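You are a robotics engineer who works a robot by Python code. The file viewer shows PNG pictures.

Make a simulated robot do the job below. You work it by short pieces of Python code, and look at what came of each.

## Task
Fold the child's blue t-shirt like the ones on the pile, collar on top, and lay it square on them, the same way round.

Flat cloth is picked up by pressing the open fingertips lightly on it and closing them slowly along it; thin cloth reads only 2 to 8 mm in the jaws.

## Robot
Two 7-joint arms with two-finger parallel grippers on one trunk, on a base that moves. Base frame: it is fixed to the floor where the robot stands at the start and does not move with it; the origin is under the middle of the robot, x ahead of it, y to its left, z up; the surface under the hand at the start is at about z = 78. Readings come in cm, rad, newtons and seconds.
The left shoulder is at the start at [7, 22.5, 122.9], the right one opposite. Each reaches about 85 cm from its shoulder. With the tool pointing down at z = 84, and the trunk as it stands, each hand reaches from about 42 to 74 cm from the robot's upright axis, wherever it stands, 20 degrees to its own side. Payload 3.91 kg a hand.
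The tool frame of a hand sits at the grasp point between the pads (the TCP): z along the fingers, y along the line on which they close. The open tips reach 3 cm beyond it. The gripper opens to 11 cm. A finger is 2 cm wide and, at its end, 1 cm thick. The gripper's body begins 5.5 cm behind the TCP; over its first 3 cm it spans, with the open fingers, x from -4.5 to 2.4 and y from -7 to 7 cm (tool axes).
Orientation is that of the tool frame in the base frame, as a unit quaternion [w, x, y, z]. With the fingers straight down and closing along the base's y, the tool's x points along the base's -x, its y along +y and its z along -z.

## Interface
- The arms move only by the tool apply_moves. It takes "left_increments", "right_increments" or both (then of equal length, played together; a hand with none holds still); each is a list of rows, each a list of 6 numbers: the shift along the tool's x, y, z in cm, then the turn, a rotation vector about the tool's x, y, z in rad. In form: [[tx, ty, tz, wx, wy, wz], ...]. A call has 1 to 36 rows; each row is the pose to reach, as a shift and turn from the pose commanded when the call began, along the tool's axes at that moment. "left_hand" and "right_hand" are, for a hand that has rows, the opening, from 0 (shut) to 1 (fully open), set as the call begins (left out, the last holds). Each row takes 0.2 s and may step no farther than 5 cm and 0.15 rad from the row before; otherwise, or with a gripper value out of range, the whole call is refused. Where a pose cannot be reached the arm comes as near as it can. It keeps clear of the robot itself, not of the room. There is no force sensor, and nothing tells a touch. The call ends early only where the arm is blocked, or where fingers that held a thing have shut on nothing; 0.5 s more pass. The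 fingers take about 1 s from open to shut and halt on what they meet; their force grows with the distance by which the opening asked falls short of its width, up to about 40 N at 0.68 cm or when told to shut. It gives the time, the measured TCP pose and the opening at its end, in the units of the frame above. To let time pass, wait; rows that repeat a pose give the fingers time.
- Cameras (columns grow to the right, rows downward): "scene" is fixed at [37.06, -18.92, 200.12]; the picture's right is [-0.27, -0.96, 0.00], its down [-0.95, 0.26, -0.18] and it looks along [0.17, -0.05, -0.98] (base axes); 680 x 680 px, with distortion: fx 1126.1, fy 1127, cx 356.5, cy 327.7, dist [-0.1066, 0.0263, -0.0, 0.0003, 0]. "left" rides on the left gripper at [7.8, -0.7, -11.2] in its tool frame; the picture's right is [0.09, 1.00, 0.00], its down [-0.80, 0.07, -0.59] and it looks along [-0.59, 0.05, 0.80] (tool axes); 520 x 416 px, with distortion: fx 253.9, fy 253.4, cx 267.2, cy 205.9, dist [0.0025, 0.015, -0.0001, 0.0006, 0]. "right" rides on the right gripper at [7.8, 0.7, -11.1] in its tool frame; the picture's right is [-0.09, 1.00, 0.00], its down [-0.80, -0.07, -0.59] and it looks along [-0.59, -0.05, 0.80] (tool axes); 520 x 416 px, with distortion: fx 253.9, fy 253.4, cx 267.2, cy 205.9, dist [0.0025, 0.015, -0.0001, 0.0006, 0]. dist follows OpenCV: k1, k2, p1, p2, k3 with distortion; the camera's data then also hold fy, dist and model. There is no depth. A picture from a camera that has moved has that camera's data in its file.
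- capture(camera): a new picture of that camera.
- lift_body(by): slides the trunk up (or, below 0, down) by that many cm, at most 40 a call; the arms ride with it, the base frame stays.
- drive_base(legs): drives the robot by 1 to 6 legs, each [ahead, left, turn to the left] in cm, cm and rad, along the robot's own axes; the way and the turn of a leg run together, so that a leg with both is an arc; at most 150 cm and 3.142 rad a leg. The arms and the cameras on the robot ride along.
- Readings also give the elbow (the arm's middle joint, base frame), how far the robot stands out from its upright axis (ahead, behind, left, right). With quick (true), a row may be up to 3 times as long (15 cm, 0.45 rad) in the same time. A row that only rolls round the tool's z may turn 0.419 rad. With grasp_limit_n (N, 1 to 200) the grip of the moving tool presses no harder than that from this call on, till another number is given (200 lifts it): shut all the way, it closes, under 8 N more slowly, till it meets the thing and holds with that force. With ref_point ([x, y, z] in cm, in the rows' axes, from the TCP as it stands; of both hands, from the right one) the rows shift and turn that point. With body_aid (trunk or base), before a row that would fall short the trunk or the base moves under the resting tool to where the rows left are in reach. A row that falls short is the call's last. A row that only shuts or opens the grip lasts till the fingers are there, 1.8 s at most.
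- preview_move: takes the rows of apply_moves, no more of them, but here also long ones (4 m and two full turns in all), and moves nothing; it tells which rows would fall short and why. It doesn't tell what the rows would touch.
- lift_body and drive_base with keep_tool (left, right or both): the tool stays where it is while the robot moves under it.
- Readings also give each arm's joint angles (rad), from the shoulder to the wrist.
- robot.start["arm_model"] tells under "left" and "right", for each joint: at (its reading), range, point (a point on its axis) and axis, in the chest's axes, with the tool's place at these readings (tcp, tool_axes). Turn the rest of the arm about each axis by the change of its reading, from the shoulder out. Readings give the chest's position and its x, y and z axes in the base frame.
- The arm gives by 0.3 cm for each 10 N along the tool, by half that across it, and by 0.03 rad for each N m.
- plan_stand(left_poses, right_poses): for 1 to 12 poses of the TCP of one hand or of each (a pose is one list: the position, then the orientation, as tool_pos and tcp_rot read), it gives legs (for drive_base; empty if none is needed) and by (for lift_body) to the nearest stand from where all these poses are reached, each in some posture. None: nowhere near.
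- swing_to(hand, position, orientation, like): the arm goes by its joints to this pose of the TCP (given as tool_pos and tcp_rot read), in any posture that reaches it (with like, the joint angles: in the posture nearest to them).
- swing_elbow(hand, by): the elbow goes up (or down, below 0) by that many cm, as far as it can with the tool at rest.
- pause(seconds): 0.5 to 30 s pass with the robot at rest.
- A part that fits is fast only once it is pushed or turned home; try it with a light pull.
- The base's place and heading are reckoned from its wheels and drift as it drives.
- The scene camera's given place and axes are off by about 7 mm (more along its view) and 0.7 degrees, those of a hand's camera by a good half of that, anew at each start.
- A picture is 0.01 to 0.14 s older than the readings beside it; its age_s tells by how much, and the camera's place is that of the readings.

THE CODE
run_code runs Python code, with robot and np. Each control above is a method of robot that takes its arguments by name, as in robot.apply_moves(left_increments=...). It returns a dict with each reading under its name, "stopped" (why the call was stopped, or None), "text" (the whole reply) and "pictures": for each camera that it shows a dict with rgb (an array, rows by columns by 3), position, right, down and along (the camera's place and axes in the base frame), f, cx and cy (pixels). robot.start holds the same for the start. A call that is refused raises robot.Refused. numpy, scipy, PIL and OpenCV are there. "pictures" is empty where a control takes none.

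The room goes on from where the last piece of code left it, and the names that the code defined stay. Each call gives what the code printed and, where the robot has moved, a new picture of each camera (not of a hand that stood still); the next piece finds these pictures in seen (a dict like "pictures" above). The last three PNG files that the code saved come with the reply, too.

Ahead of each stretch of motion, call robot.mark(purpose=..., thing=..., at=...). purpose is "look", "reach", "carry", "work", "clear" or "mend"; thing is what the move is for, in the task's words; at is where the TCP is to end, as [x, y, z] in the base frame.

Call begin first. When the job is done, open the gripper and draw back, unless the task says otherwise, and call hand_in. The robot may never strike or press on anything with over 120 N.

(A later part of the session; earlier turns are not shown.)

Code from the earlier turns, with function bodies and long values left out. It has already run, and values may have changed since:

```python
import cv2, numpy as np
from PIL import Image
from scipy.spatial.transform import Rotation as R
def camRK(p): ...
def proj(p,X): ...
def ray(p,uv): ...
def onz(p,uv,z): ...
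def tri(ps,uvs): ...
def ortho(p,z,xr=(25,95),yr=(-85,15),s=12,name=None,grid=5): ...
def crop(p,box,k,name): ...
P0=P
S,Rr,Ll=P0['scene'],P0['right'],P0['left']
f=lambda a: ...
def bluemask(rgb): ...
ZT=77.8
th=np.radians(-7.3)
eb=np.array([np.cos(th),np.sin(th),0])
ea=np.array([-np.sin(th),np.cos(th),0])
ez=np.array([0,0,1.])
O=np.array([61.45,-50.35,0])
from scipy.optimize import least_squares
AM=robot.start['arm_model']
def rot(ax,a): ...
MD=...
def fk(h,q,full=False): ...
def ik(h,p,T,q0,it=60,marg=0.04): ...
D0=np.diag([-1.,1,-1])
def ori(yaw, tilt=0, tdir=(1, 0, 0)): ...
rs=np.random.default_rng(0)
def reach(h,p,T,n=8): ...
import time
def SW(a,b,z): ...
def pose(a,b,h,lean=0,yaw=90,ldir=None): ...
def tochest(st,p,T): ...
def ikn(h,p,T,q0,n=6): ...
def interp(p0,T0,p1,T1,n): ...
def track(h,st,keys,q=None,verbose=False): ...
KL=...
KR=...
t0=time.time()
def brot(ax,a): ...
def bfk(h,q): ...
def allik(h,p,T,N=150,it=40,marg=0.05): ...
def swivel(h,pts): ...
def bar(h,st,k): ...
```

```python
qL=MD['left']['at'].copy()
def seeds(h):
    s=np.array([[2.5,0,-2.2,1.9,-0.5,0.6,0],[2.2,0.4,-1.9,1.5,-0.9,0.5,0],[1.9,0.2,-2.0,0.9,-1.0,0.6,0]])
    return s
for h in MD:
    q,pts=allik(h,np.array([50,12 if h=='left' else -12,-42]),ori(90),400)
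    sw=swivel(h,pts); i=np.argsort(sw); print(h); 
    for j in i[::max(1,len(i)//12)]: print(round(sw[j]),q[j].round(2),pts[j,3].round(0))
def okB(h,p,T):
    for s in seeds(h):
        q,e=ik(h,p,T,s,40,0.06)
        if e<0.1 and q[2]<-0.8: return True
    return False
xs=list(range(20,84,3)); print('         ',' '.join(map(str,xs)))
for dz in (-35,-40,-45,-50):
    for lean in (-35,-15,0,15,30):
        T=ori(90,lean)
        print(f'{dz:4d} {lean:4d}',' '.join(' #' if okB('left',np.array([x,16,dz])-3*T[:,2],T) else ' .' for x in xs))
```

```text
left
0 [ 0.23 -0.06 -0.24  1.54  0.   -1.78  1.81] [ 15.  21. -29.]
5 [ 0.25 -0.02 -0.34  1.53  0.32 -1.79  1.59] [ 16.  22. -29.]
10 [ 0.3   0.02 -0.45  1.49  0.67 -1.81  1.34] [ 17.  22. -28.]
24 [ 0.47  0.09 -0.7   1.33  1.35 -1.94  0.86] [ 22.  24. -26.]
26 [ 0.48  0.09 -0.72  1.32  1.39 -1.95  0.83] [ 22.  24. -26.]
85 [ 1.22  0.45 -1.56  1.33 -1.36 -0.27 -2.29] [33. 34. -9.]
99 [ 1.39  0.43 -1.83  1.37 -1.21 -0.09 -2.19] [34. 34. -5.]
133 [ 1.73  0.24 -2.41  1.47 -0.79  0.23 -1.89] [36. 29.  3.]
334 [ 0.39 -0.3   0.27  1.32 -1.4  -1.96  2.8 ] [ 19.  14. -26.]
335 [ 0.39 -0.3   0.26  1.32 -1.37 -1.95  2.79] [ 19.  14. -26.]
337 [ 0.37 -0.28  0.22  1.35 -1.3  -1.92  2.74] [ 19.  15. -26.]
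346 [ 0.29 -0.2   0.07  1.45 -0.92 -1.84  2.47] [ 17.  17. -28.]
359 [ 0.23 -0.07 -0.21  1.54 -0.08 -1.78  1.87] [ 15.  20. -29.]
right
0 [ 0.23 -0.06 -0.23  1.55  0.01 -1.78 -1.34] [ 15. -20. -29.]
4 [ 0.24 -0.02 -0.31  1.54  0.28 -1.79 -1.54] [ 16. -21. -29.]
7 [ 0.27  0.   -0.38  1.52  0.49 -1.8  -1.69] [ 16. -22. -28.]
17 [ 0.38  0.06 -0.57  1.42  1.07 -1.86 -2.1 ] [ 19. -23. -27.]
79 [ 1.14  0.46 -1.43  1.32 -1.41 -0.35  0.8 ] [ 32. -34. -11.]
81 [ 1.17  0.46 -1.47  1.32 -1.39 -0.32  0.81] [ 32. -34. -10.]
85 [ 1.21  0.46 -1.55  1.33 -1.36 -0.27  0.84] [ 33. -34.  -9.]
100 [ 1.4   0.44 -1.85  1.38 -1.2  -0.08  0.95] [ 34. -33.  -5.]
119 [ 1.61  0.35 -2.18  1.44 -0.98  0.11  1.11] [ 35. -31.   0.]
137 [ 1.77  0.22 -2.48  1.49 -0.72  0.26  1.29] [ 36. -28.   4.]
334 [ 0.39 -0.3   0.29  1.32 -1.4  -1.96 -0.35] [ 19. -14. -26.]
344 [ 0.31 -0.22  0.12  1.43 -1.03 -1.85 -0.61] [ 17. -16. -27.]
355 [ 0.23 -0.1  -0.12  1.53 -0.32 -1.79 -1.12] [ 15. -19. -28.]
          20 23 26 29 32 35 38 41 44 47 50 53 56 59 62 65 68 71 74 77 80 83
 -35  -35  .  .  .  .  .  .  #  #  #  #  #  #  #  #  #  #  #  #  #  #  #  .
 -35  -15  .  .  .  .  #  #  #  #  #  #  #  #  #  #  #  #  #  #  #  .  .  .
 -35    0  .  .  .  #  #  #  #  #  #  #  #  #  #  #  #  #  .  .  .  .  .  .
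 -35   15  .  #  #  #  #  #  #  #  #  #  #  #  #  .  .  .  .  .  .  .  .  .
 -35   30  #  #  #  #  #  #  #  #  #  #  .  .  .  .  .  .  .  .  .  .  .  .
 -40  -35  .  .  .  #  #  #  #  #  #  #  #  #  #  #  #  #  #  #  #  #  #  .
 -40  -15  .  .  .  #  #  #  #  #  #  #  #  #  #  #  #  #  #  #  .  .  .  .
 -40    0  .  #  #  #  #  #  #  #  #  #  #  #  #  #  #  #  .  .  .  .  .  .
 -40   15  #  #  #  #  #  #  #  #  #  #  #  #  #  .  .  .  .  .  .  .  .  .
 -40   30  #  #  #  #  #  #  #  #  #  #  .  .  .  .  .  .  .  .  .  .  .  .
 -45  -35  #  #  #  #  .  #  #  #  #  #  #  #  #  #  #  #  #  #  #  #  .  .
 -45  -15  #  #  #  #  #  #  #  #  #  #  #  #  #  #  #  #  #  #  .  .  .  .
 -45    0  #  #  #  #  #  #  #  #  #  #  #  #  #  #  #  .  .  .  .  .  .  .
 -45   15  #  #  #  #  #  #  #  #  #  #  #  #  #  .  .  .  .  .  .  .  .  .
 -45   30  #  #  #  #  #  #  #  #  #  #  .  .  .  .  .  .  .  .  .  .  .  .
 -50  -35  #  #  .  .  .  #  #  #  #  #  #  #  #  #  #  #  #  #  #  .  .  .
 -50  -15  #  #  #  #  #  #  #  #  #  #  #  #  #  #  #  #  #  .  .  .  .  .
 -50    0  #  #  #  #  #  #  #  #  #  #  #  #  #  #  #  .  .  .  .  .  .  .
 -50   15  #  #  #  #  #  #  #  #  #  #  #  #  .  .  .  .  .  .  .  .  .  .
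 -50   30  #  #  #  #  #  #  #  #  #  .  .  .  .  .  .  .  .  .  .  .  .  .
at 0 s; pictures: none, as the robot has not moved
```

```python
def q2m(q): return R.from_quat([q[1],q[2],q[3],q[0]]).as_matrix()
def m2q(T): x=R.from_matrix(T).as_quat(); return [float(x[3]),float(x[0]),float(x[1]),float(x[2])]
CMD={}; LAST={'r':robot.start}
def meas(h,r=None):
    r=r or LAST['r']; return np.array(r[h+'_tool_pos'],float),q2m(r[h+'_tcp_rot'])
def sync(r=None,hs=('left','right')):
    if r: LAST['r']=r
    for h in hs: CMD[h]=meas(h)
sync()
def rows(h,path):
    p0,T0=CMD[h]
    return [[float(x) for x in np.r_[T0.T@(p-p0),R.from_matrix(T0.T@T).as_rotvec()]] for p,T in path]
def show(r):
    print('t',r['clock'],'stopped',r['stopped'])
    for h in('left','right'):
        p,T=meas(h,r); print(' ',h,p.round(2),'err',(p-CMD[h][0]).round(2),np.round(R.from_matrix(T@CMD[h][1].T).as_rotvec(),3),'w',r[h+'_grip_width'],np.round(r[h+'_joint angles'],2).tolist())
def go(left=None,right=None,lw=None,rw=None,preview=False,quiet=False,**kw):
    a={}
    if left: a['left_increments']=rows('left',left)
    if right: a['right_increments']=rows('right',right)
    if preview:
        r=robot.preview_move(**a); print(r['text']); return r
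    if lw is not None: a['left_hand']=float(lw/11)
    if rw is not None: a['right_hand']=float(rw/11)
    r=robot.apply_moves(**a,**kw); LAST['r']=r
    if left: CMD['left']=left[-1]
    if right: CMD['right']=right[-1]
    if not quiet or r['stopped']: show(r)
    if r['stopped']: print(r['text']); sync(r); raise RuntimeError('stopped')
    return r
from scipy.interpolate import CubicSpline, PchipInterpolator
from scipy.spatial.transform import Slerp
def spl(h,keys,n,ts=None,ease=0.6,start=None):
    K=[CMD[h] if start is None else start]+list(keys); Pn=np.array([k[0] for k in K])
    if ts is None:
        d=[np.linalg.norm(K[i+1][0]-K[i][0])+20*np.linalg.norm(R.from_matrix(K[i+1][1]@K[i][1].T).as_rotvec())+1e-3 for i in range(len(K)-1)]
        ts=np.r_[0,np.cumsum(d)]/np.sum(d)
    u=np.linspace(0,1,n+1)[1:]; u=np.clip((1-ease)*u+ease*(3*u*u-2*u**3),0,1)
    ts=np.array(ts,float); ts[-1]=1
    pp=PchipInterpolator(ts,Pn)(u); TT=Slerp(ts,R.from_matrix([k[1] for k in K]))(u).as_matrix()
    return list(zip(pp,TT))
tl=(np.array([28.5,15.6,92.]),ori(90))
pl=spl('left',[tl],15,ease=0.5)
go(left=pl,preview=True)
tr=(np.array([37.,-15.6,94.]),ori(90))
q,pts=allik('right',tr[0]-np.array([0.41,-0.27,122.85]),tr[1],400); sw=swivel('right',pts); i=np.argsort(sw)
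for j in i[::max(1,len(i)//10)]: print(round(sw[j]),q[j].round(2),pts[j,3].round(0))
q,pts=allik('left',tl[0]-np.array([0.41,-0.27,122.85]),tl[1],400); sw=swivel('left',pts); i=np.argsort(sw)
for j in i[::max(1,len(i)//10)]: print(round(sw[j]),q[j].round(2),pts[j,3].round(0))
```

```text
every row is in reach
98 [ 1.67  0.8  -1.78  2.17 -1.42 -0.01  1.36] [ 29. -42.   2.]
99 [ 1.7   0.8  -1.81  2.17 -1.4  -0.    1.36] [ 29. -42.   3.]
101 [ 1.75  0.79 -1.87  2.17 -1.36  0.01  1.37] [ 29. -42.   4.]
104 [ 1.8   0.78 -1.93  2.18 -1.32  0.03  1.37] [ 29. -42.   5.]
107 [ 1.87  0.76 -2.01  2.18 -1.26  0.05  1.39] [ 29. -42.   6.]
117 [-1.1   2.46  0.94  2.2  -1.1   0.11  1.43] [ 29. -40.  10.]
123 [ 2.13  0.63 -2.31  2.21 -1.01  0.15  1.46] [ 29. -39.  12.]
123 [-1.01  2.52  0.83  2.21 -1.    0.15  1.46] [ 29. -39.  12.]
123 [-1.01  2.52  0.83  2.21 -1.    0.15  1.46] [ 29. -39.  12.]
123 [-1.01  2.52  0.83  2.21 -1.    0.15  1.46] [ 29. -39.  12.]
96 [ 1.6   0.85 -1.81  2.43 -1.42 -0.15 -1.57] [28. 44.  0.]
97 [ 1.62  0.85 -1.83  2.44 -1.4  -0.14 -1.57] [28. 44.  1.]
98 [ 1.65  0.84 -1.86  2.44 -1.38 -0.14 -1.57] [28. 44.  1.]
99 [ 1.68  0.84 -1.89  2.44 -1.36 -0.13 -1.56] [28. 44.  2.]
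102 [ 1.75  0.82 -1.96  2.44 -1.31 -0.12 -1.56] [28. 43.  3.]
106 [ 1.82  0.8  -2.03  2.45 -1.26 -0.1  -1.55] [28. 43.  5.]
118 [-1.1   2.45  0.87  2.46 -1.05 -0.05 -1.51] [29. 41. 10.]
118 [-1.1   2.45  0.87  2.46 -1.05 -0.05 -1.51] [29. 41. 10.]
118 [-1.1   2.46  0.86  2.46 -1.05 -0.05 -1.51] [29. 41. 10.]
121 [-1.05  2.49  0.82  2.46 -1.   -0.04 -1.5 ] [29. 40. 11.]
121 [ 2.09  0.65 -2.33  2.46 -1.   -0.04 -1.5 ] [29. 40. 11.]
at 0 s; pictures: scene
```

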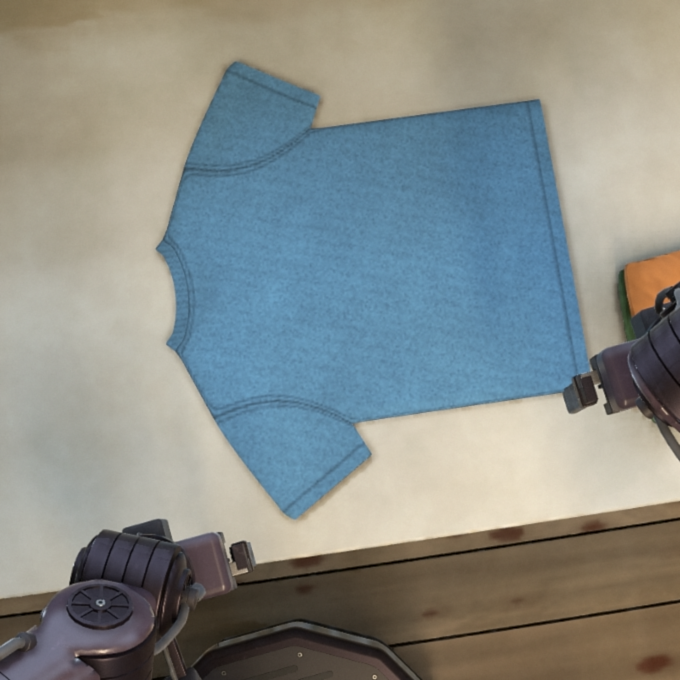

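```python
robot.mark(purpose="reach",thing="near sleeve of the blue t-shirt",at=[29.5,15.6,91.])
tl=(np.array([29.5,15.6,91.]),ori(90))
go(left=spl('left',[tl],15,ease=0.5),lw=4.0)
robot.mark(purpose="reach",thing="near hem corner of the blue t-shirt",at=[37.,-15.6,93.])
r=robot.swing_to(hand='right',position=[37.,-15.6,93.],orientation=m2q(ori(90)),like=[1.87,0.76,-2.01,2.18,-1.26,0.05,1.39])
sync(r,('right',)); show(r); print(r['text'])
```

```text
t 4.1 stopped None
  left [29.45 15.7  91.06] err [-0.05  0.1   0.06] [-0.003  0.003  0.001] w 3.99 [1.93, 0.74, -2.2, 2.42, -1.12, -0.09, -1.57]
  right [ 42.34 -46.19 105.99] err [ 0.   -0.01 -0.02] [ 0.002  0.002 -0.   ] w 10.98 [-0.26, 2.18, 0.08, 1.78, -1.22, 0.52, 1.98]
t 9.2 stopped None
  left [29.44 15.79 91.05] err [-0.06  0.19  0.05] [-0.003  0.003  0.001] w 3.99 [1.93, 0.74, -2.19, 2.42, -1.12, -0.09, -1.57]
  right [ 37.08 -15.59  92.96] err [0. 0. 0.] [0. 0. 0.] w 10.98 [1.9, 0.74, -2.06, 2.19, -1.21, 0.04, 1.4]
clock: 9.2
left_tool_pos: [29.44, 15.79, 91.05]
left_tcp_rot: [0.002, 0.708, -0.707, 0.0]
left_grip_width: 3.99
left_joint angles: [1.934, 0.745, -2.194, 2.424, -1.124, -0.093, -1.566]
left_elbow: [29.1, 41.6, 130.0]
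right_tool_pos: [37.08, -15.59, 92.96]
right_tcp_rot: [-0.001, 0.707, -0.707, 0.0]
right_grip_width: 10.98
right_joint angles: [1.897, 0.744, -2.065, 2.192, -1.213, 0.037, 1.396]
right_elbow: [29.4, -41.5, 129.4]
trunk travel left (down, up): [-72.4, 21.6]
robot x, y, heading: [0.04, -0.16, -0.004]
stands out: [44.0, 26.0, 49.0, 49.0]
chest position: [0.44, -0.0, 122.85]
chest axes: [[1.0, 0.0, -0.0036], [0.0, 1.0, 0.0], [0.0036, 0.0, 1.0]]
at 9 s; pictures: scene, right, left
```

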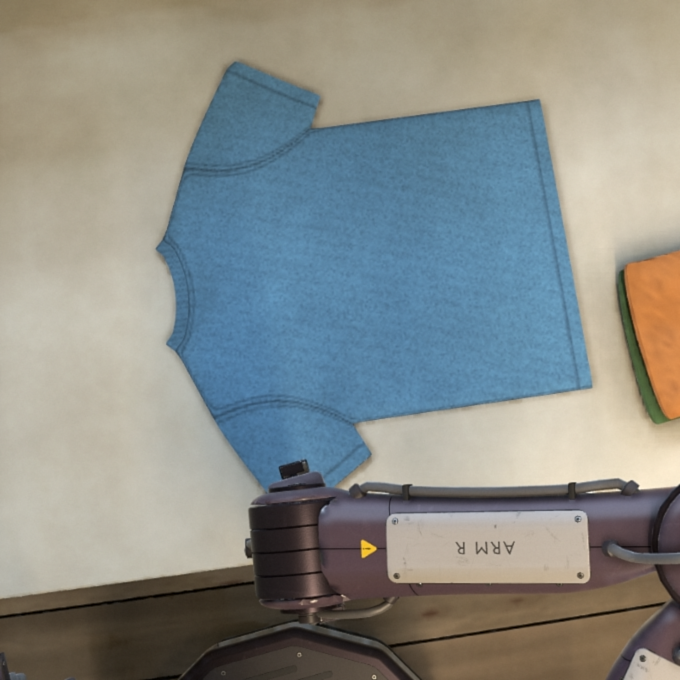

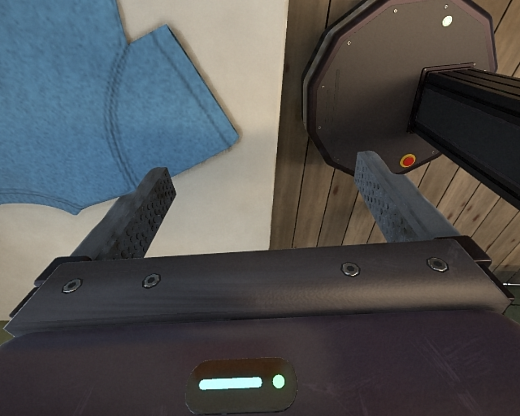

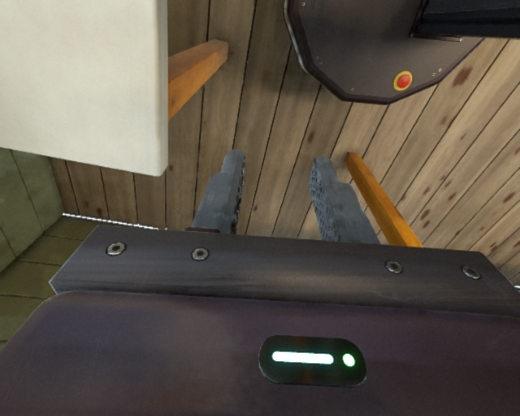

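```python
P1=dict(seen)
crop(P1['right'],(260,0,520,260),4,'c1.png'); crop(P1['left'],(0,0,520,280),2,'c2.png')
for z in (20,25,30):
    print(z,onz(P1['right'],[(424,70),(410,130),(303,110)],z).round(1).tolist(), onz(P1['left'],[(412,35),(402,80)],z).round(1).tolist())
print(tri([P1['right'],P1['left']],[(407,161),(402,80)]))
print('post foot',onz(P1['left'],[(352,155),(222,47)],0))
# column front edge vs height
for uv in [(424,70),(520,100),(410,130),(520,205)]:
    v=ray(P1['right'],uv)[0]; c=P1['right']['position']
    for y in (-7,7): t=(y-c[1])/v[1]; print(uv,y,(c+t*v).round(1))
ortho(P1['right'],ZT,xr=(25,70),yr=(-30,15),s=20,name='o1.png')
```

```text
20 [[-8.2, -6.7, 20.0], [-8.7, 11.2, 20.0], [27.1, 1.4, 20.0]] [[-9.1, 8.1, 20.0], [-10.9, 18.8, 20.0]]
25 [[-5.5, -7.7, 25.0], [-6.0, 9.2, 25.0], [27.6, -0.0, 25.0]] [[-6.7, 8.1, 25.0], [-8.4, 18.1, 25.0]]
30 [[-2.9, -8.7, 30.0], [-3.3, 7.1, 30.0], [28.2, -1.5, 30.0]] [[-4.3, 8.1, 30.0], [-5.9, 17.4, 30.0]]
(array([-5.43497084, 17.48657066, 29.94399271]), [np.float64(0.4792683173382754), np.float64(0.47926831733828035)])
post foot [[-11.3768922   51.93856121   0.        ]
 [ 44.33931468  16.85731185   0.        ]]
(424, 70) -7 [-7.4 -7.  21.4]
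(424, 70) 7 [-44.8   7.  -49.1]
(520, 100) -7 [-7.6 -7.  55.3]
(520, 100) 7 [-45.2   7.   13.7]
(410, 130) -7 [15.1 -7.  64.3]
(410, 130) 7 [-3.1  7.  30.3]
(520, 205) -7 [14.1 -7.  84.5]
(520, 205) 7 [-5.   7.  67.9]
at 9 s; pictures: c1.png, c2.png, o1.png
```

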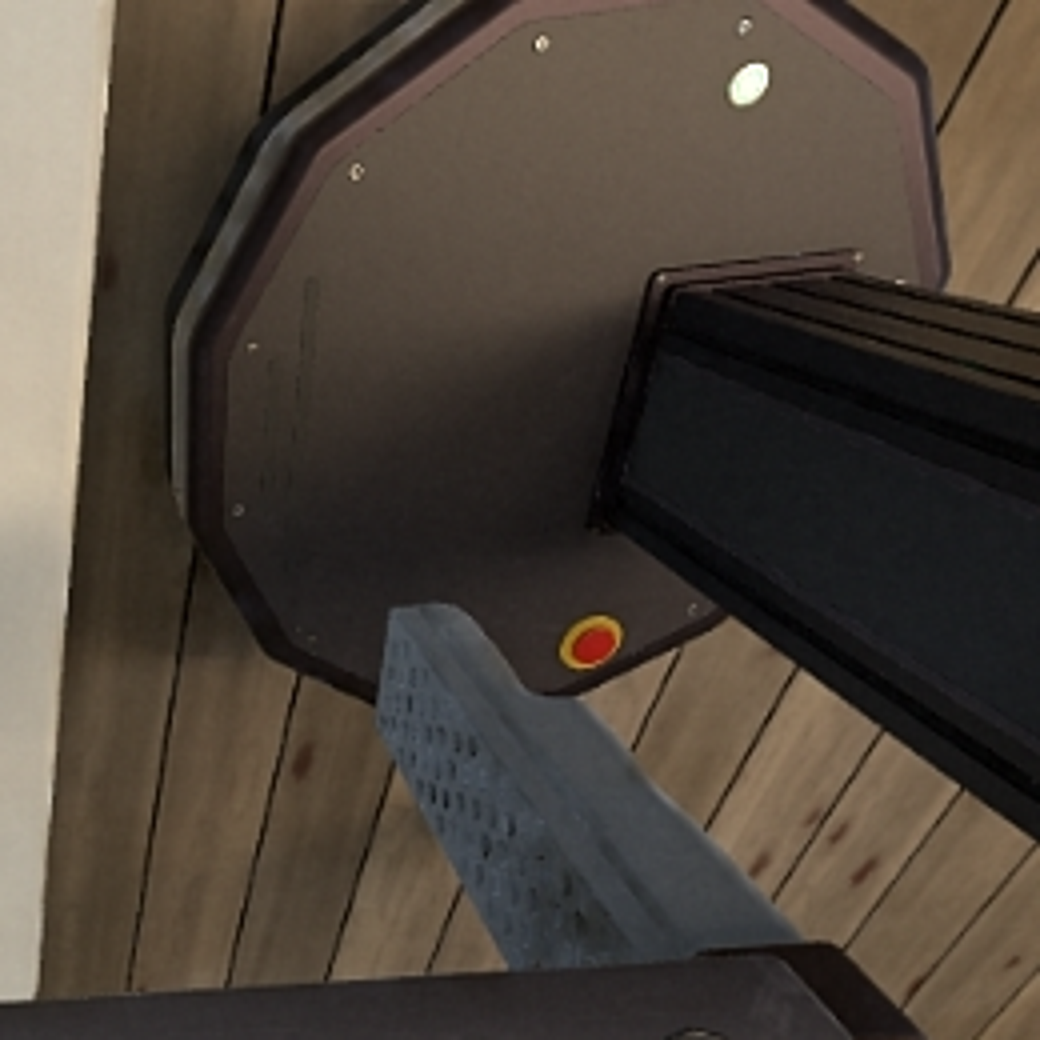

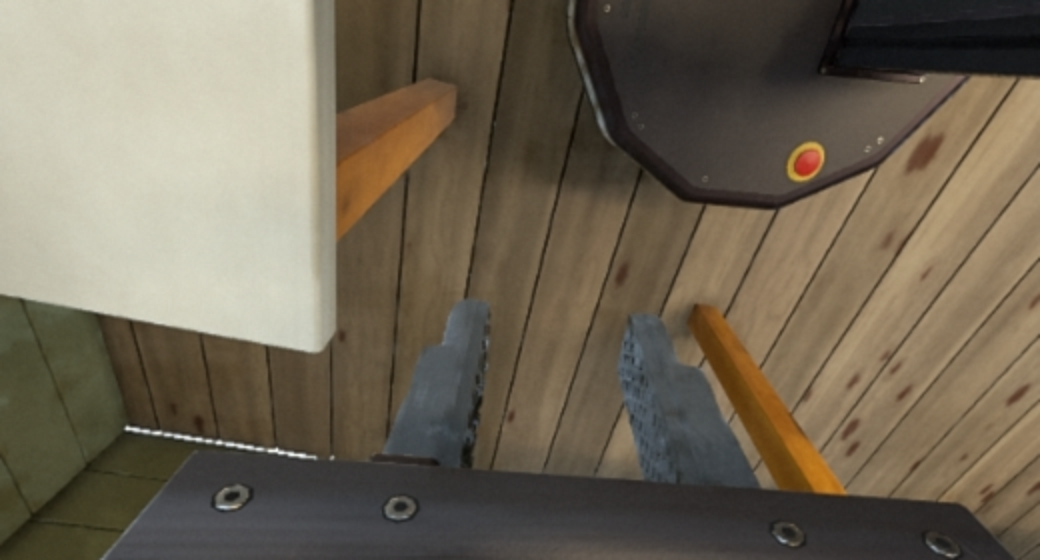

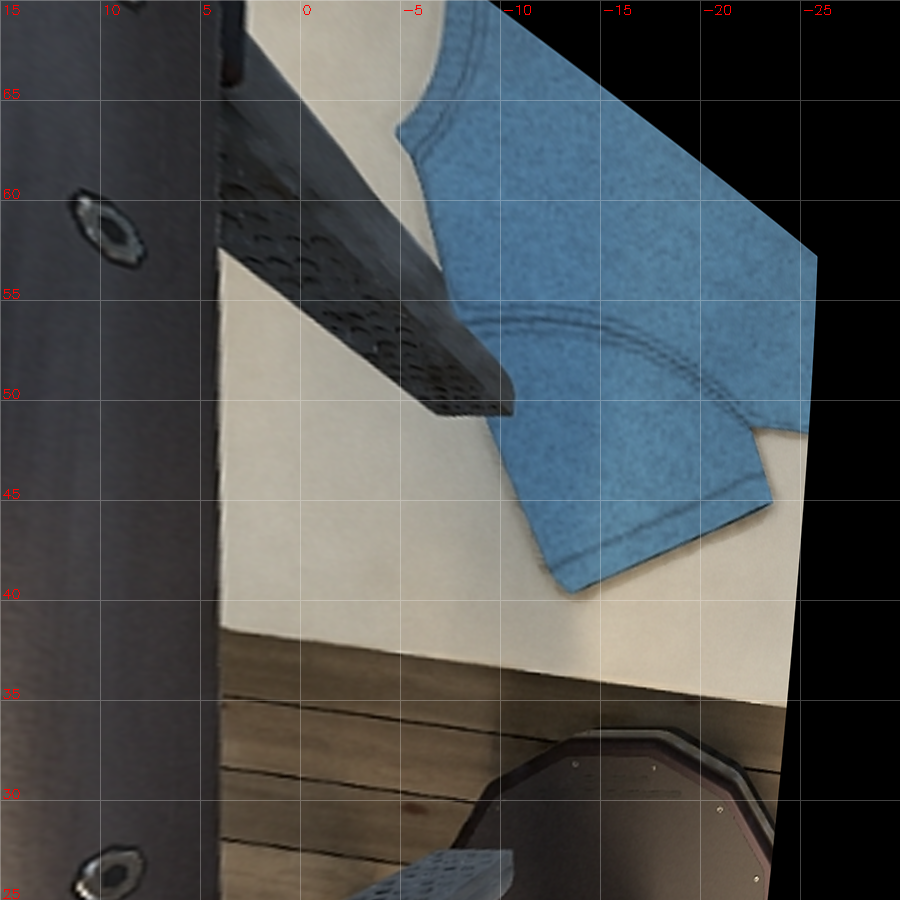

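```python
def leg_to(tgt,hd):
    x,y,h0=LAST['r']['robot x, y, heading']; d=np.array(tgt[:2])-[x,y]; dh=hd-h0
    a=h0+dh/2; k=1 if abs(dh)<1e-6 else (dh/2)/np.sin(dh/2)
    return [float(k*(np.cos(a)*d[0]+np.sin(a)*d[1])),float(k*(-np.sin(a)*d[0]+np.cos(a)*d[1])),float(dh)]
tg=SW(17.5,-48.5,0); lg=leg_to(tg,th); print(tg,lg)
robot.mark(purpose="reach",thing="near sleeve and hem corner of the blue t-shirt",at=SW(33.2,-19,91).tolist())
r=robot.drive_base(legs=[lg]); sync(r); print(r['text'])
```

```text
[ 15.56675018 -26.82921374   0.        ] [17.25522204444704, -25.608471464334144, -0.12340903539558606]
clock: 11.1
left_tool_pos: [46.45, -14.29, 90.99]
left_tcp_rot: [0.001, -0.665, 0.747, 0.002]
left_grip_width: 3.99
left_joint angles: [1.934, 0.744, -2.197, 2.431, -1.126, -0.101, -1.559]
left_elbow: [49.1, 11.6, 130.0]
right_tool_pos: [50.33, -46.33, 92.96]
right_tcp_rot: [0.002, -0.664, 0.748, 0.002]
right_grip_width: 10.98
right_joint angles: [1.899, 0.742, -2.061, 2.199, -1.216, 0.038, 1.407]
right_elbow: [39.6, -70.9, 129.5]
trunk travel left (down, up): [-72.4, 21.6]
robot x, y, heading: [15.28, -26.21, -0.117]
stands out: [44.0, 26.0, 49.0, 49.0]
chest position: [16.02, -26.75, 122.84]
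chest axes: [[0.9929, -0.1188, -0.0063], [0.1189, 0.9929, 0.0032], [0.0059, -0.004, 1.0]]
at 11 s; pictures: scene, right, left
```

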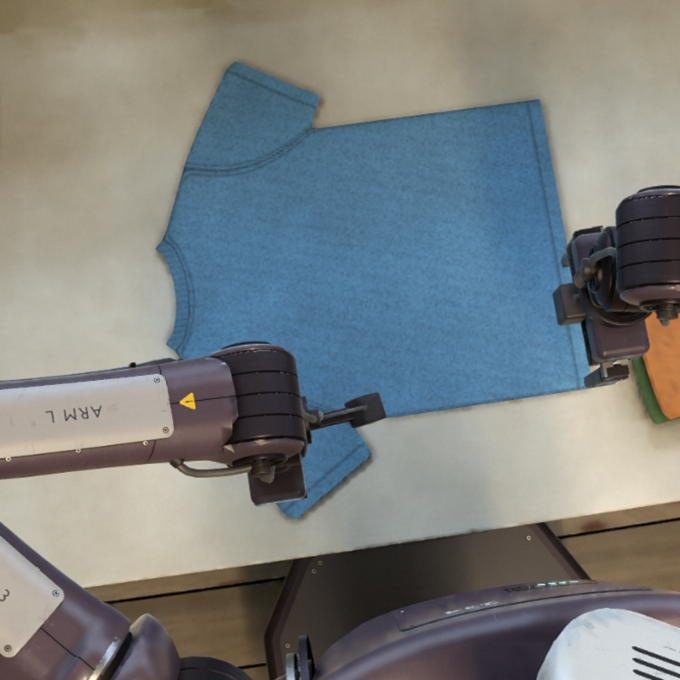

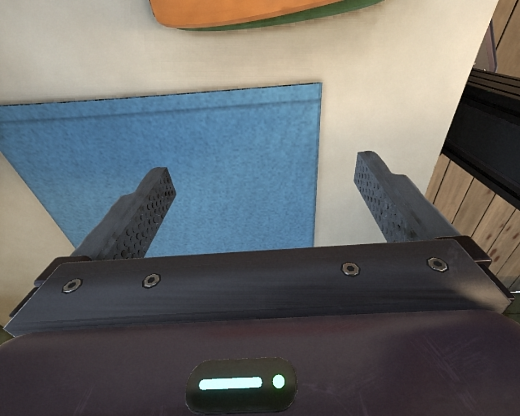

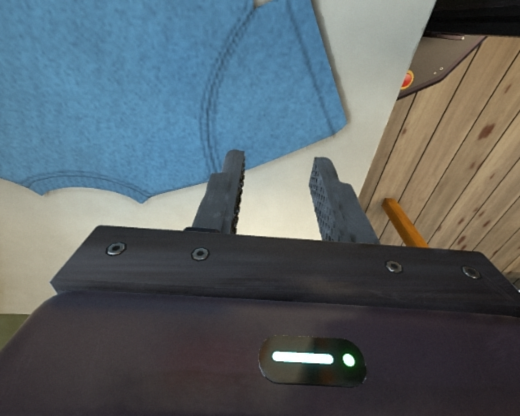

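```python
P2=dict(seen); r2=LAST['r']
from scipy import ndimage as ndi
from scipy.spatial import cKDTree
def outline(p,step=2):
    rgb=p['rgb'].astype(float); g=ndi.gaussian_filter(rgb,(0.6,0.6,0))
    m=bluemask(g).astype(np.uint8); m=cv2.morphologyEx(m,cv2.MORPH_OPEN,np.ones((5,5)))
    cs,_=cv2.findContours(m,cv2.RETR_EXTERNAL,cv2.CHAIN_APPROX_NONE); out=[]
    ch=(g[...,2]-g[...,0])/(g.sum(2)+1)
    for c in cs:
        if cv2.contourArea(c)<1500: continue
        c=c[:,0].astype(float); n=len(c)
        for i in range(0,n,step):
            t=c[(i+4)%n]-c[i-4]; t/=np.linalg.norm(t)+1e-9; nn=np.array([-t[1],t[0]])
            s=np.linspace(-4,5,37); X=c[i]+s[:,None]*nn
            if X.min()<1 or X[:,0].max()>rgb.shape[1]-2 or X[:,1].max()>rgb.shape[0]-2: continue
            v=ndi.map_coordinates(ch,[X[:,1],X[:,0]],order=1); br=ndi.map_coordinates(g[...,0],[X[:,1],X[:,0]],order=1)
            if br[-1]<125 or v[-1]>-0.01 or v[0]<0.1: continue
            k=np.argmax(v<(v[0]+v[-1])/2); out.append(X[k]-nn*0.125)
    return np.array(out)
OBS=[('scene',P0['scene'],0),('scene',P1['scene'],0),('right',P0['right'],0),('left',P0['left'],0),('right',P1['right'],0),('right',P2['right'],1),('left',P2['left'],1)]
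OL=[outline(p) for _,p,_ in OBS]; print([len(o) for o in OL])
def toolcam(h):
    p,T=meas(h,robot.start); c=P0[h]; return T.T@(c['position']-p), camRK(c)[0]@T
TC={h:toolcam(h) for h in('left','right')}
for h,w,pic in(('right',10.98,P2['right']),('left',10.98,P0['left']),('left',3.99,P2['left'])):
    c=dict(pic); c['position']=TC[h][0]; c['right'],c['down'],c['along']=TC[h][1]
    uv=proj(c,[[sx,sy*w/2,3] for sy in(-1,1) for sx in(1,-1)]); print(h,w,uv.round(1).tolist())
    im=cv2.resize(pic['rgb'][130:230,130:410],None,fx=5,fy=5,interpolation=cv2.INTER_CUBIC)
    for u in uv: cv2.circle(im,(int((u[0]-130+.5)*5),int((u[1]-130+.5)*5)),3,(255,0,0),-1)
    Image.fromarray(im).save(f'f_{h}{int(w)}.png')
```

```text
[688, 633, 263, 196, 177, 282, 159]
right 10.98 [[176.4, 166.1], [185.5, 192.9], [356.7, 151.4], [352.9, 180.3]]
left 10.98 [[179.3, 151.9], [183.0, 180.7], [359.2, 166.4], [350.0, 193.2]]
left 3.99 [[238.0, 156.7], [237.4, 184.8], [303.3, 161.9], [298.1, 189.3]]
at 11 s; pictures: f_right10.png, f_left10.png, f_left3.png
```

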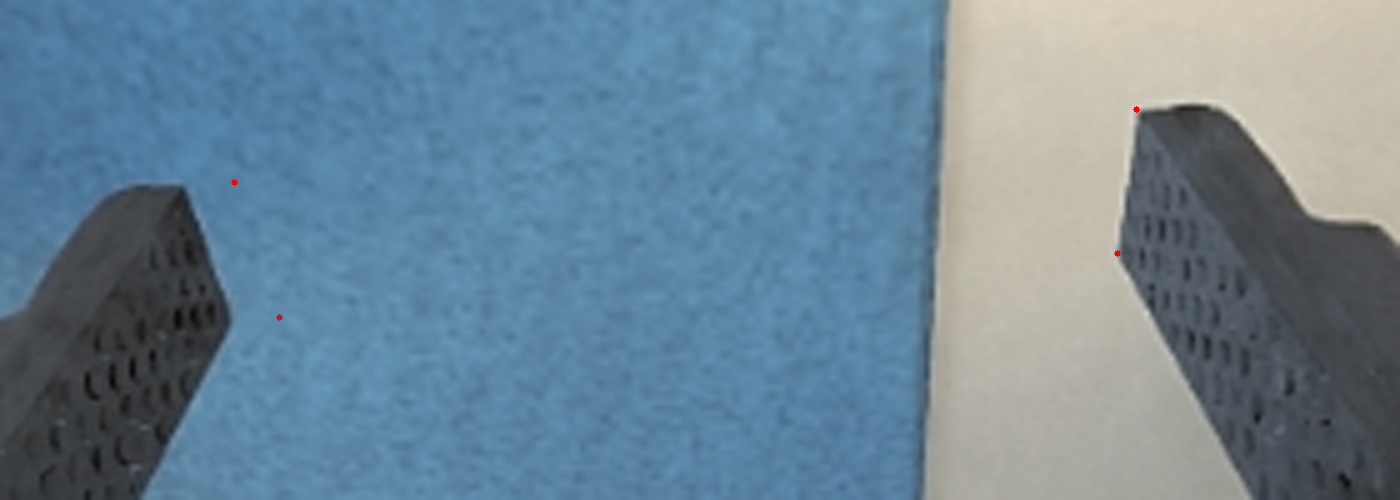

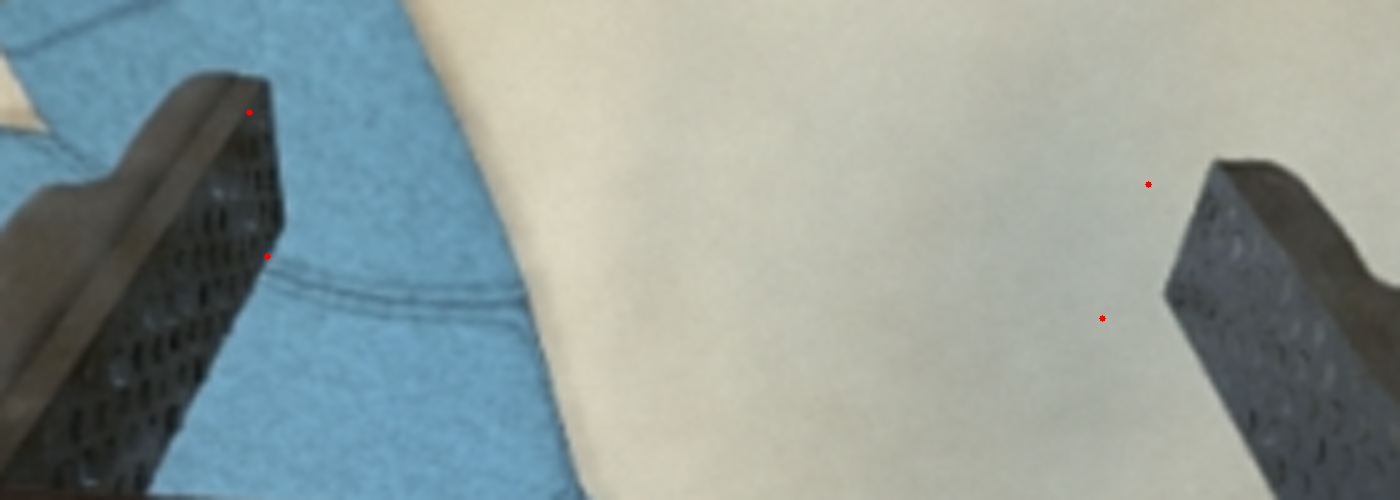

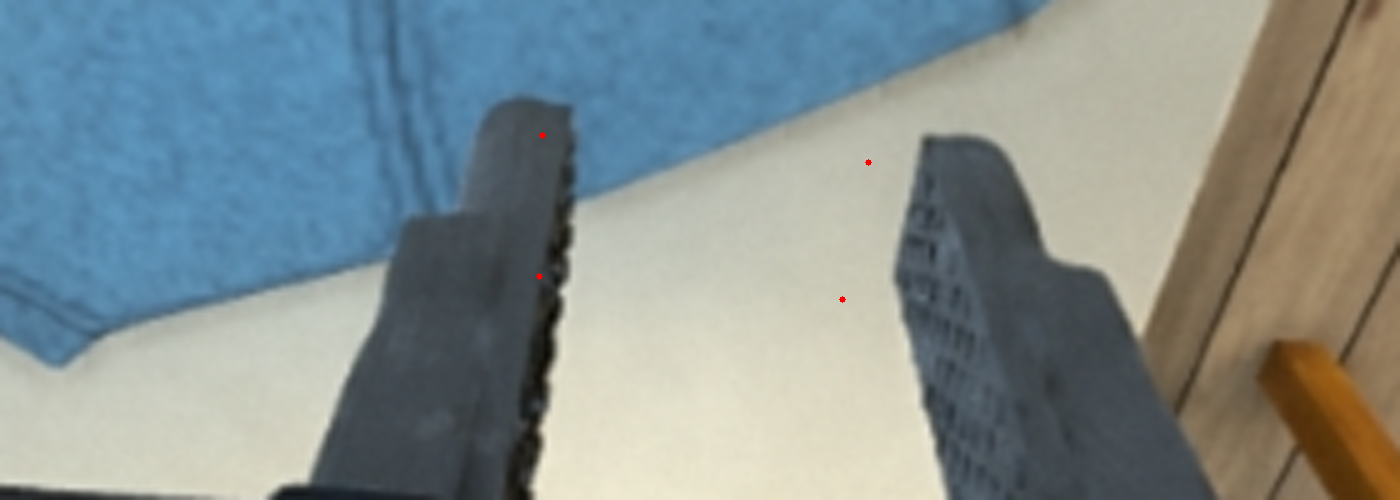

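```python
def adj(p,d,odo=None):
    # d: shift (3) and turn (3) in the camera's own axes ; odo: dx,dy,dyaw about the robot
    Rm=camRK(p)[0]; c=dict(p); pos=p['position']+Rm.T@d[:3]; Rn=R.from_rotvec(d[3:]).as_matrix()@Rm
    if odo is not None:
        Q=rot((0,0,1),odo[2]); c0=np.array([15.3,-26.2,0]); pos=Q@(pos-c0)+c0+[odo[0],odo[1],0]; Rn=Rn@Q.T
    c['position']=pos; c['right'],c['down'],c['along']=Rn; return c
FT=[('right',10.98,[(166.5,166.7),(175.7,193.5),(357.3,152.1),(353.5,180.7)]),('left',10.98,[(183.1,145.1),(186.5,173.9),(372.7,161.5),(362.5,188.3)]),('left',3.99,[(243.7,150.5),None,(314.3,156.7),(308.5,184.0)])]
def unpack(x): return {'scene':x[0:6],'right':x[6:12],'left':x[12:18]},x[18:21],x[21],x[22:25]
def res(x,rep=False):
    d,odo,z,(tz,hw,gap)=unpack(x); out=[]
    pts=[onz(adj(p,d[n],odo if k else None),o,z)[:,:2] for (n,p,k),o in zip(OBS,OL)]
    ref=np.r_[pts[0],pts[1]]
    for i in range(2,len(OBS)):
        j,nn,ok=COR[i]; e=((pts[i]-ref[j])*nn).sum(1)*ok
        if rep: print(OBS[i][0],np.sqrt((e**2).mean()).round(3),ok.mean().round(2))
        out.append(e/0.12/np.sqrt(len(e)/12))
    for h,w,uv in FT:
        c=dict(P0[h]); c['position']=TC[h][0]; c['right'],c['down'],c['along']=TC[h][1]; c=adj(c,d[h])
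        pr=proj(c,[[sx*hw,sy*(w+gap)/2,tz] for sy in(-1,1) for sx in(1,-1)])
        for a,b in zip(pr,uv):
            if b: out.append((a-b)/0.7)
            if b and rep: print('   tip',(a-b).round(1))
    out+= [x[0:6]/[.4,.4,.8,.007,.007,.007],x[6:12]/[.25,.25,.4,.004,.004,.004],x[12:18]/[.25,.25,.4,.004,.004,.004],odo/[1,1,.015],[(z-78)/.5,(tz-3)/.3,(hw-1)/.15,gap/.15]]
    return np.concatenate(out)
x=np.zeros(25); x[21]=77.8; x[22]=3; x[23]=1
for it in range(6):
    d,odo,z,_=unpack(x); pts=[onz(adj(p,d[n],odo if k else None),o,z)[:,:2] for (n,p,k),o in zip(OBS,OL)]
    ref=np.r_[pts[0],pts[1]]; tr_=cKDTree(ref); COR={}
    for i in range(2,len(OBS)):
        dd,j=tr_.query(pts[i]); nb=tr_.query(ref[j],12)[1]; A=ref[nb]-ref[nb].mean(1,keepdims=True)
        nn=np.linalg.svd(A)[2][:,1]; COR[i]=(j,nn,(dd<(2 if it<2 else 0.6)).astype(float))
    sol=least_squares(res,x,loss='soft_l1',f_scale=2); x=sol.x
res(x,True); cov=np.linalg.inv(sol.jac.T@sol.jac); print(unpack(x.round(3))); print(np.sqrt(np.diag(cov)).round(3))
CAL=x.copy()
```

```text
right 0.038 1.0
left 0.064 1.0
right 0.039 1.0
right 0.051 1.0
left 0.052 1.0
   tip [0.2 0.5]
   tip [0.5 0.3]
   tip [-0.4 -0.1]
   tip [-0.4 -0.2]
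   tip [-0.1  0.2]
   tip [-0.3  0.4]
   tip [-0.3 -0.1]
   tip [-0.1 -0.1]
   tip [-0.1 -0. ]
   tip [ 0.6 -0.2]
   tip [ 0.4 -0. ]
({'scene': array([ 0.191, -0.002,  1.787,  0.   , -0.006, -0.007]), 'right': array([ 0.161,  0.012,  0.449, -0.004, -0.007,  0.   ]), 'left': array([-0.524,  0.397,  0.447, -0.003, -0.002,  0.003])}, array([ 0.123,  0.184, -0.008]), np.float64(78.46), array([2.897, 0.955, 0.235]))
[0.371 0.352 0.27  0.003 0.003 0.002 0.04  0.121 0.169 0.003 0.002 0.001
 0.042 0.12  0.175 0.003 0.002 0.002 0.074 0.148 0.003 0.212 0.193 0.016
 0.063]
at 11 s; pictures: none, as the robot has not moved
```

```python
d_,odo_,ZT,_=unpack(CAL)
def rigid(c,Q,t):
    c=dict(c); c['position']=Q@c['position']+t; c['right'],c['down'],c['along']=camRK(c)[0]@Q.T; return c
Qo=rot((0,0,1),-odo_[2]); c0=np.array([15.3,-26.2,0]); W2T=[Qo,c0-Qo@(c0+[odo_[0],odo_[1],0])]   # room -> frame of the readings
def cal(n,p,old=False):
    c=adj(p,d_[n]); return rigid(c,*W2T) if (n=='scene' or old) else c
pts=np.r_[onz(cal('scene',P0['scene']),OL[0],ZT),onz(cal('scene',P1['scene']),OL[1],ZT)]
def ab(X): X=np.atleast_2d(X); return np.c_[(X-O)@ea,(X-O)@eb]
for it in range(2):
    A=ab(pts); fits=[]
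    for sg in(-1,1):
        k=(A[:,0]>3)&(A[:,0]<23)&(A[:,1]*sg>12); fits.append(np.polyfit(A[k,0],A[k,1],1))
    k=(A[:,0]<3)&(abs(A[:,1])<14); hm=np.polyfit(A[k,1],A[k,0],1); print(fits,hm)
    sl=(fits[0][0]+fits[1][0])/2; O=O+eb*(fits[0][1]+fits[1][1])/2+ea*hm[1]; th-=sl
    eb=np.array([np.cos(th),np.sin(th),0]); ea=np.array([-np.sin(th),np.cos(th),0])
print(O,np.degrees(th)); OUT0=ab(pts)
def sortho(p,z,ar=(-32,50),br=(-30,30),s=14,name=None,grid=5,marks=()):
    bs=br[1]-np.arange(int((br[1]-br[0])*s))/s; as_=ar[1]-np.arange(int((ar[1]-ar[0])*s))/s
    A,B=np.meshgrid(as_,bs); X=O+A.reshape(-1,1)*ea+B.reshape(-1,1)*eb+z*ez
    uv=proj(p,X).astype(np.float32)
    im=cv2.remap(np.ascontiguousarray(p['rgb']),uv[:,0].reshape(A.shape),uv[:,1].reshape(A.shape),cv2.INTER_CUBIC)
    if grid:
        ov=im.copy(); gb=range(int(np.ceil(br[0]/grid))*grid,int(br[1])+1,grid); ga=range(int(np.ceil(ar[0]/grid))*grid,int(ar[1])+1,grid)
        for b in gb: r=int(round((br[1]-b)*s)); cv2.line(ov,(0,r),(im.shape[1],r),(255,255,255),1)
        for a in ga: c=int(round((ar[1]-a)*s)); cv2.line(ov,(c,0),(c,im.shape[0]),(255,255,255),1)
        im=cv2.addWeighted(im,0.8,ov,0.2,0)
        for b in gb: cv2.putText(im,str(b),(2,int((br[1]-b)*s)-2),0,0.45,(255,0,0),1)
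        for a in ga: cv2.putText(im,str(a),(int((ar[1]-a)*s)+2,14),0,0.45,(255,0,0),1)
    for a,b in marks: cv2.circle(im,(int((ar[1]-a)*s),int((br[1]-b)*s)),2,(255,255,0),-1)
    if name: Image.fromarray(im).save(name)
    return im
sortho(cal('scene',P0['scene']),ZT,name='o1.png')
sortho(cal('left',P2['left']),ZT,ar=(22,48),br=(-30,-4),s=30,name='o2.png',marks=OUT0[::4])
print(tri([cal('scene',P1['scene']),cal('right',P0['right'],True),cal('right',P2['right'])],[(625,266),(217.5,187),(157,24)]))
for z in (80.5,81.5,82.5): print(z,ab(onz(cal('right',P0['right'],True),[(41,72),(196,69.6),(218,188),(102,195.6),(42.6,108),(79.6,174)],z)).round(1).tolist())
print(ab(meas('left')[0]),ab(meas('right')[0]),ab(np.array(r2['chest position'])))
```

```text
[array([-8.85174210e-04, -1.70021976e+01]), array([3.31295357e-04, 1.60710534e+01])] [ 0.0013901  -0.01054806]
[array([-6.08235888e-04, -1.65366127e+01]), array([6.08233650e-04, 1.65366242e+01])] [ 0.00118677 -0.00028754]
[ 60.98683054 -50.30159078   0.        ] -7.284132475559837
(array([ 55.93945391, -54.79161986,  81.77770308]), [np.float64(0.0968388711679436), np.float64(0.03096640280002219), np.float64(0.12433351817740458)])
80.5 [[-26.2, -19.7], [-6.9, -21.1], [-5.3, -3.5], [-25.1, -1.0], [-28.1, -15.2], [-27.2, -5.1]]
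81.5 [[-25.4, -19.8], [-6.7, -21.2], [-5.1, -4.1], [-24.3, -1.7], [-27.3, -15.5], [-26.4, -5.7]]
82.5 [[-24.7, -20.0], [-6.4, -21.4], [-4.9, -4.7], [-23.6, -2.4], [-26.5, -15.8], [-25.6, -6.3]]
[[ 33.87783921 -18.9854187 ]] [[  2.58835986 -11.07438322]] [[ 17.66017957 -47.59003399]]
at 11 s; pictures: o1.png, o2.png
```

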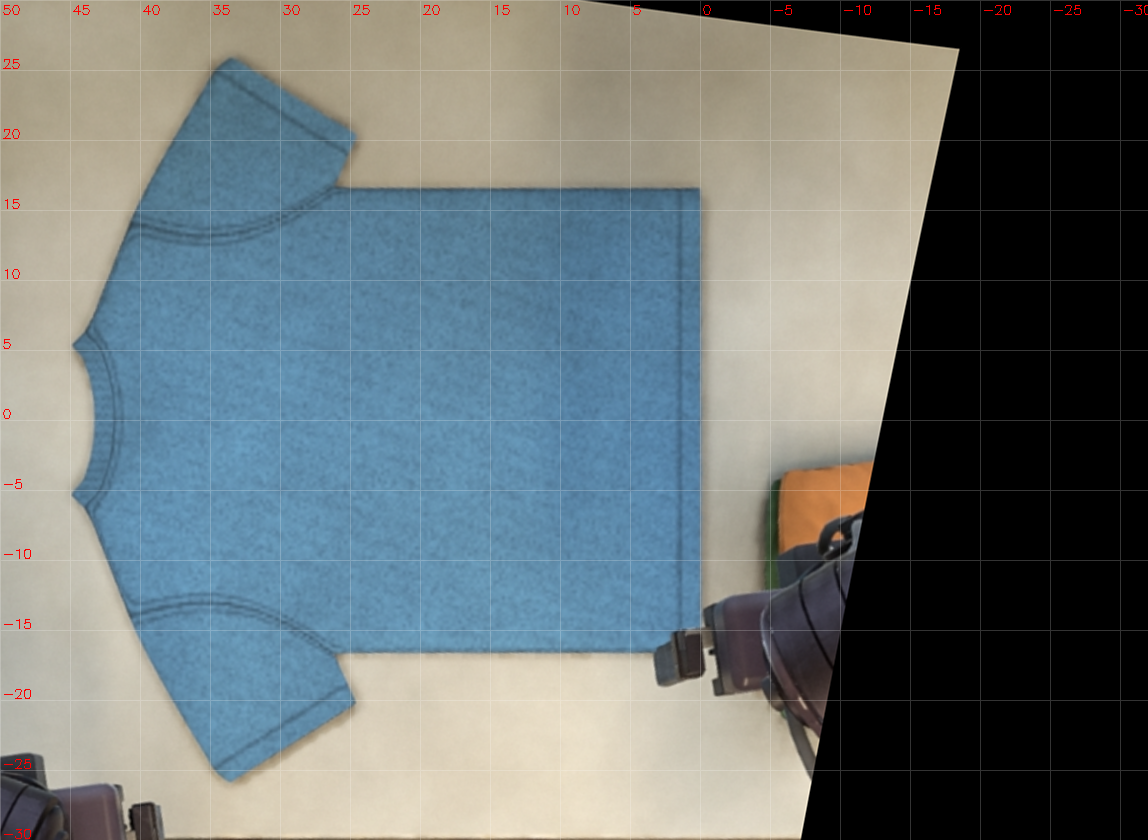

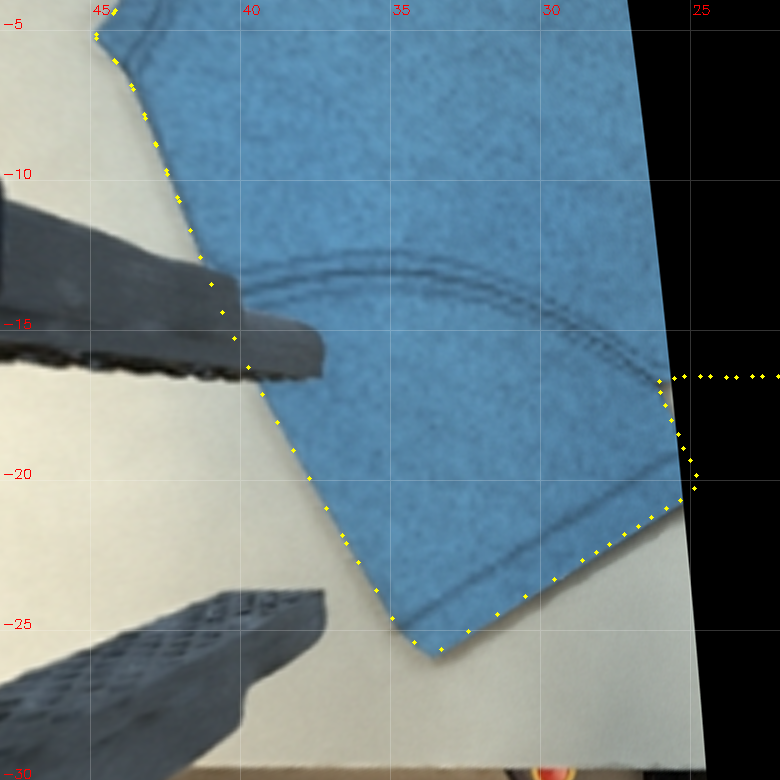

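```python
def pose(a,b,h,lean=0,yaw=90,ldir=None):
    T=ori(np.degrees(th)+yaw,lean,eb if ldir is None else ldir)
    return SW(a,b,ZT+h)-3*T[:,2],T
pl=spl('left',[pose(33.2,-22.5,2.0)],8); pr=spl('right',[pose(2.4,-14.1,2.0)],8)
r=go(pl,pr,preview=True)
if 'every row is in reach' in r['text']:
    robot.mark(purpose="reach",thing="near sleeve and hem corner of the blue t-shirt",at=pl[-1][0].tolist())
    go(pl,pr,lw=3.6,rw=3.2)
```

```text
every row is in reach
t 13.9 stopped None
  left [ 42.8  -14.48  83.54] err [-0.08  0.04  0.08] [ 0.001 -0.002  0.003] w 3.57 [1.6, 0.69, -2.2, 2.35, -1.1, -0.4, -1.6]
  right [ 47.18 -45.94  83.52] err [-0.12  0.19  0.06] [0.    0.003 0.001] w 3.19 [1.68, 0.7, -2.19, 2.14, -1.05, -0.22, 1.36]
at 14 s; pictures: scene, right, left
```

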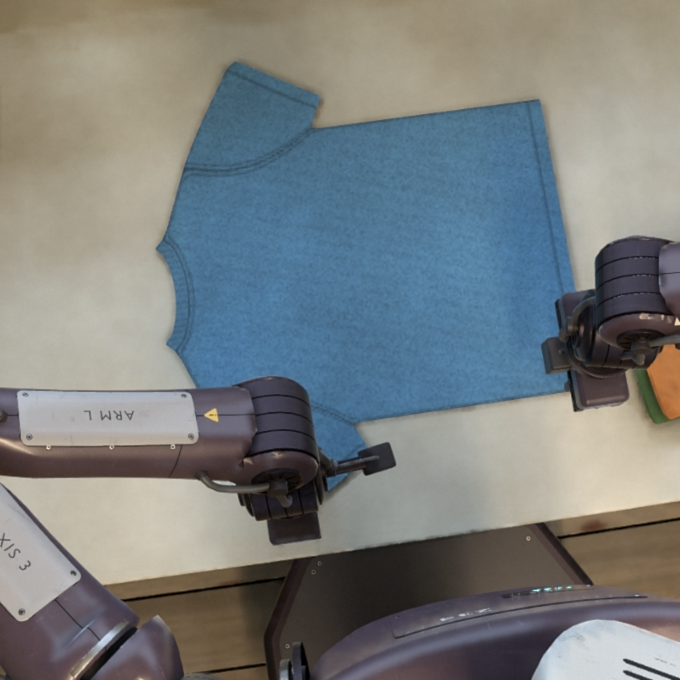

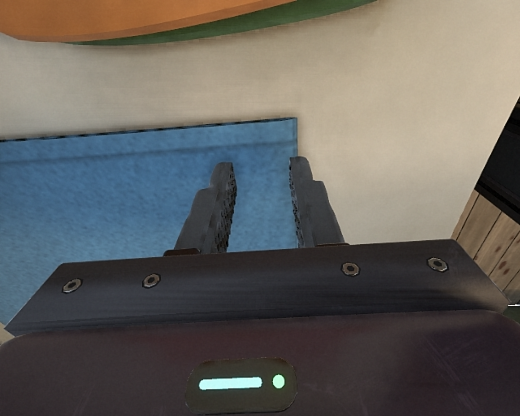

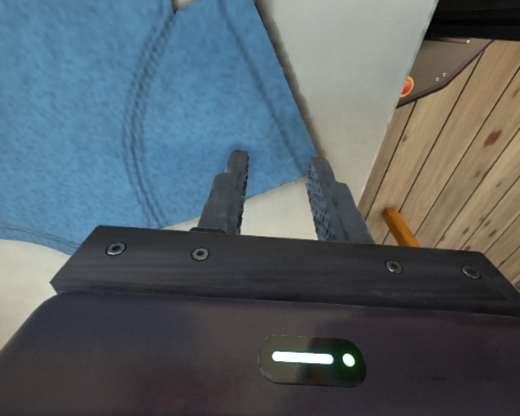

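```python
P3=dict(seen)
OBS=OBS[:7]+[('right',P3['right'],1),('left',P3['left'],1)]; OL=[outline(p) for _,p,_ in OBS]; print([len(o) for o in OL])
x=CAL.copy()
for it in range(4):
    d,odo,z,_=unpack(x); pts=[onz(adj(p,d[n],odo if k else None),o,z)[:,:2] for (n,p,k),o in zip(OBS,OL)]
    ref=np.r_[pts[0],pts[1]]; tr_=cKDTree(ref); COR={}
    for i in range(2,len(OBS)):
        dd,j=tr_.query(pts[i]); nb=tr_.query(ref[j],12)[1]; A=ref[nb]-ref[nb].mean(1,keepdims=True)
        nn=np.linalg.svd(A)[2][:,1]; COR[i]=(j,nn,(dd<0.7).astype(float))
    sol=least_squares(res,x,loss='soft_l1',f_scale=2); x=sol.x
res(x,True); cov=np.linalg.inv(sol.jac.T@sol.jac); print(unpack(x.round(3))); print(np.sqrt(np.diag(cov)).round(3))
def tips(h,w):
    p,T=meas(h); return ab(np.array([p+T@[sx,sy*(w/2+k),3] for sy in(-1,1) for sx in(1,-1) for k in(0,1)]))
a=sortho(cal('left',P3['left']),ZT,ar=(24,40),br=(-29,-13),s=36,marks=tips('left',3.6),grid=2)
b=sortho(cal('right',P3['right']),ZT,ar=(-6,10),br=(-22,-6),s=36,marks=tips('right',3.2),grid=2)
Image.fromarray(np.hstack([a,b])).save('o1.png')
crop(P3['right'],(150,80,350,220),5,'c1.png');crop(P3['left'],(200,40,400,220),5,'c2.png')
```

```text
[688, 633, 263, 196, 177, 282, 159, 56, 72]
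right 0.042 1.0
left 0.065 1.0
right 0.037 1.0
right 0.047 1.0
left 0.051 1.0
right 0.029 1.0
left 0.046 1.0
   tip [0.3 0.5]
   tip [0.5 0.3]
   tip [-0.4 -0.1]
   tip [-0.5 -0.2]
   tip [-0.1  0.2]
   tip [-0.3  0.4]
   tip [-0.2 -0.1]
   tip [-0.  -0.1]
   tip [-0. -0.]
   tip [ 0.6 -0.2]
   tip [ 0.3 -0. ]
({'scene': array([ 2.240e-01, -1.500e-02,  1.853e+00,  1.000e-03, -6.000e-03,
       -7.000e-03]), 'right': array([ 0.157,  0.013,  0.451, -0.004, -0.008,  0.   ]), 'left': array([-0.513,  0.402,  0.469, -0.004, -0.001,  0.003])}, array([ 0.092,  0.161, -0.007]), np.float64(78.485), array([2.897, 0.954, 0.227]))
[0.373 0.347 0.254 0.003 0.003 0.002 0.038 0.121 0.168 0.002 0.002 0.001
 0.041 0.12  0.173 0.002 0.002 0.002 0.065 0.131 0.003 0.207 0.194 0.016
 0.06 ]
at 14 s; pictures: o1.png, c1.png, c2.png
```

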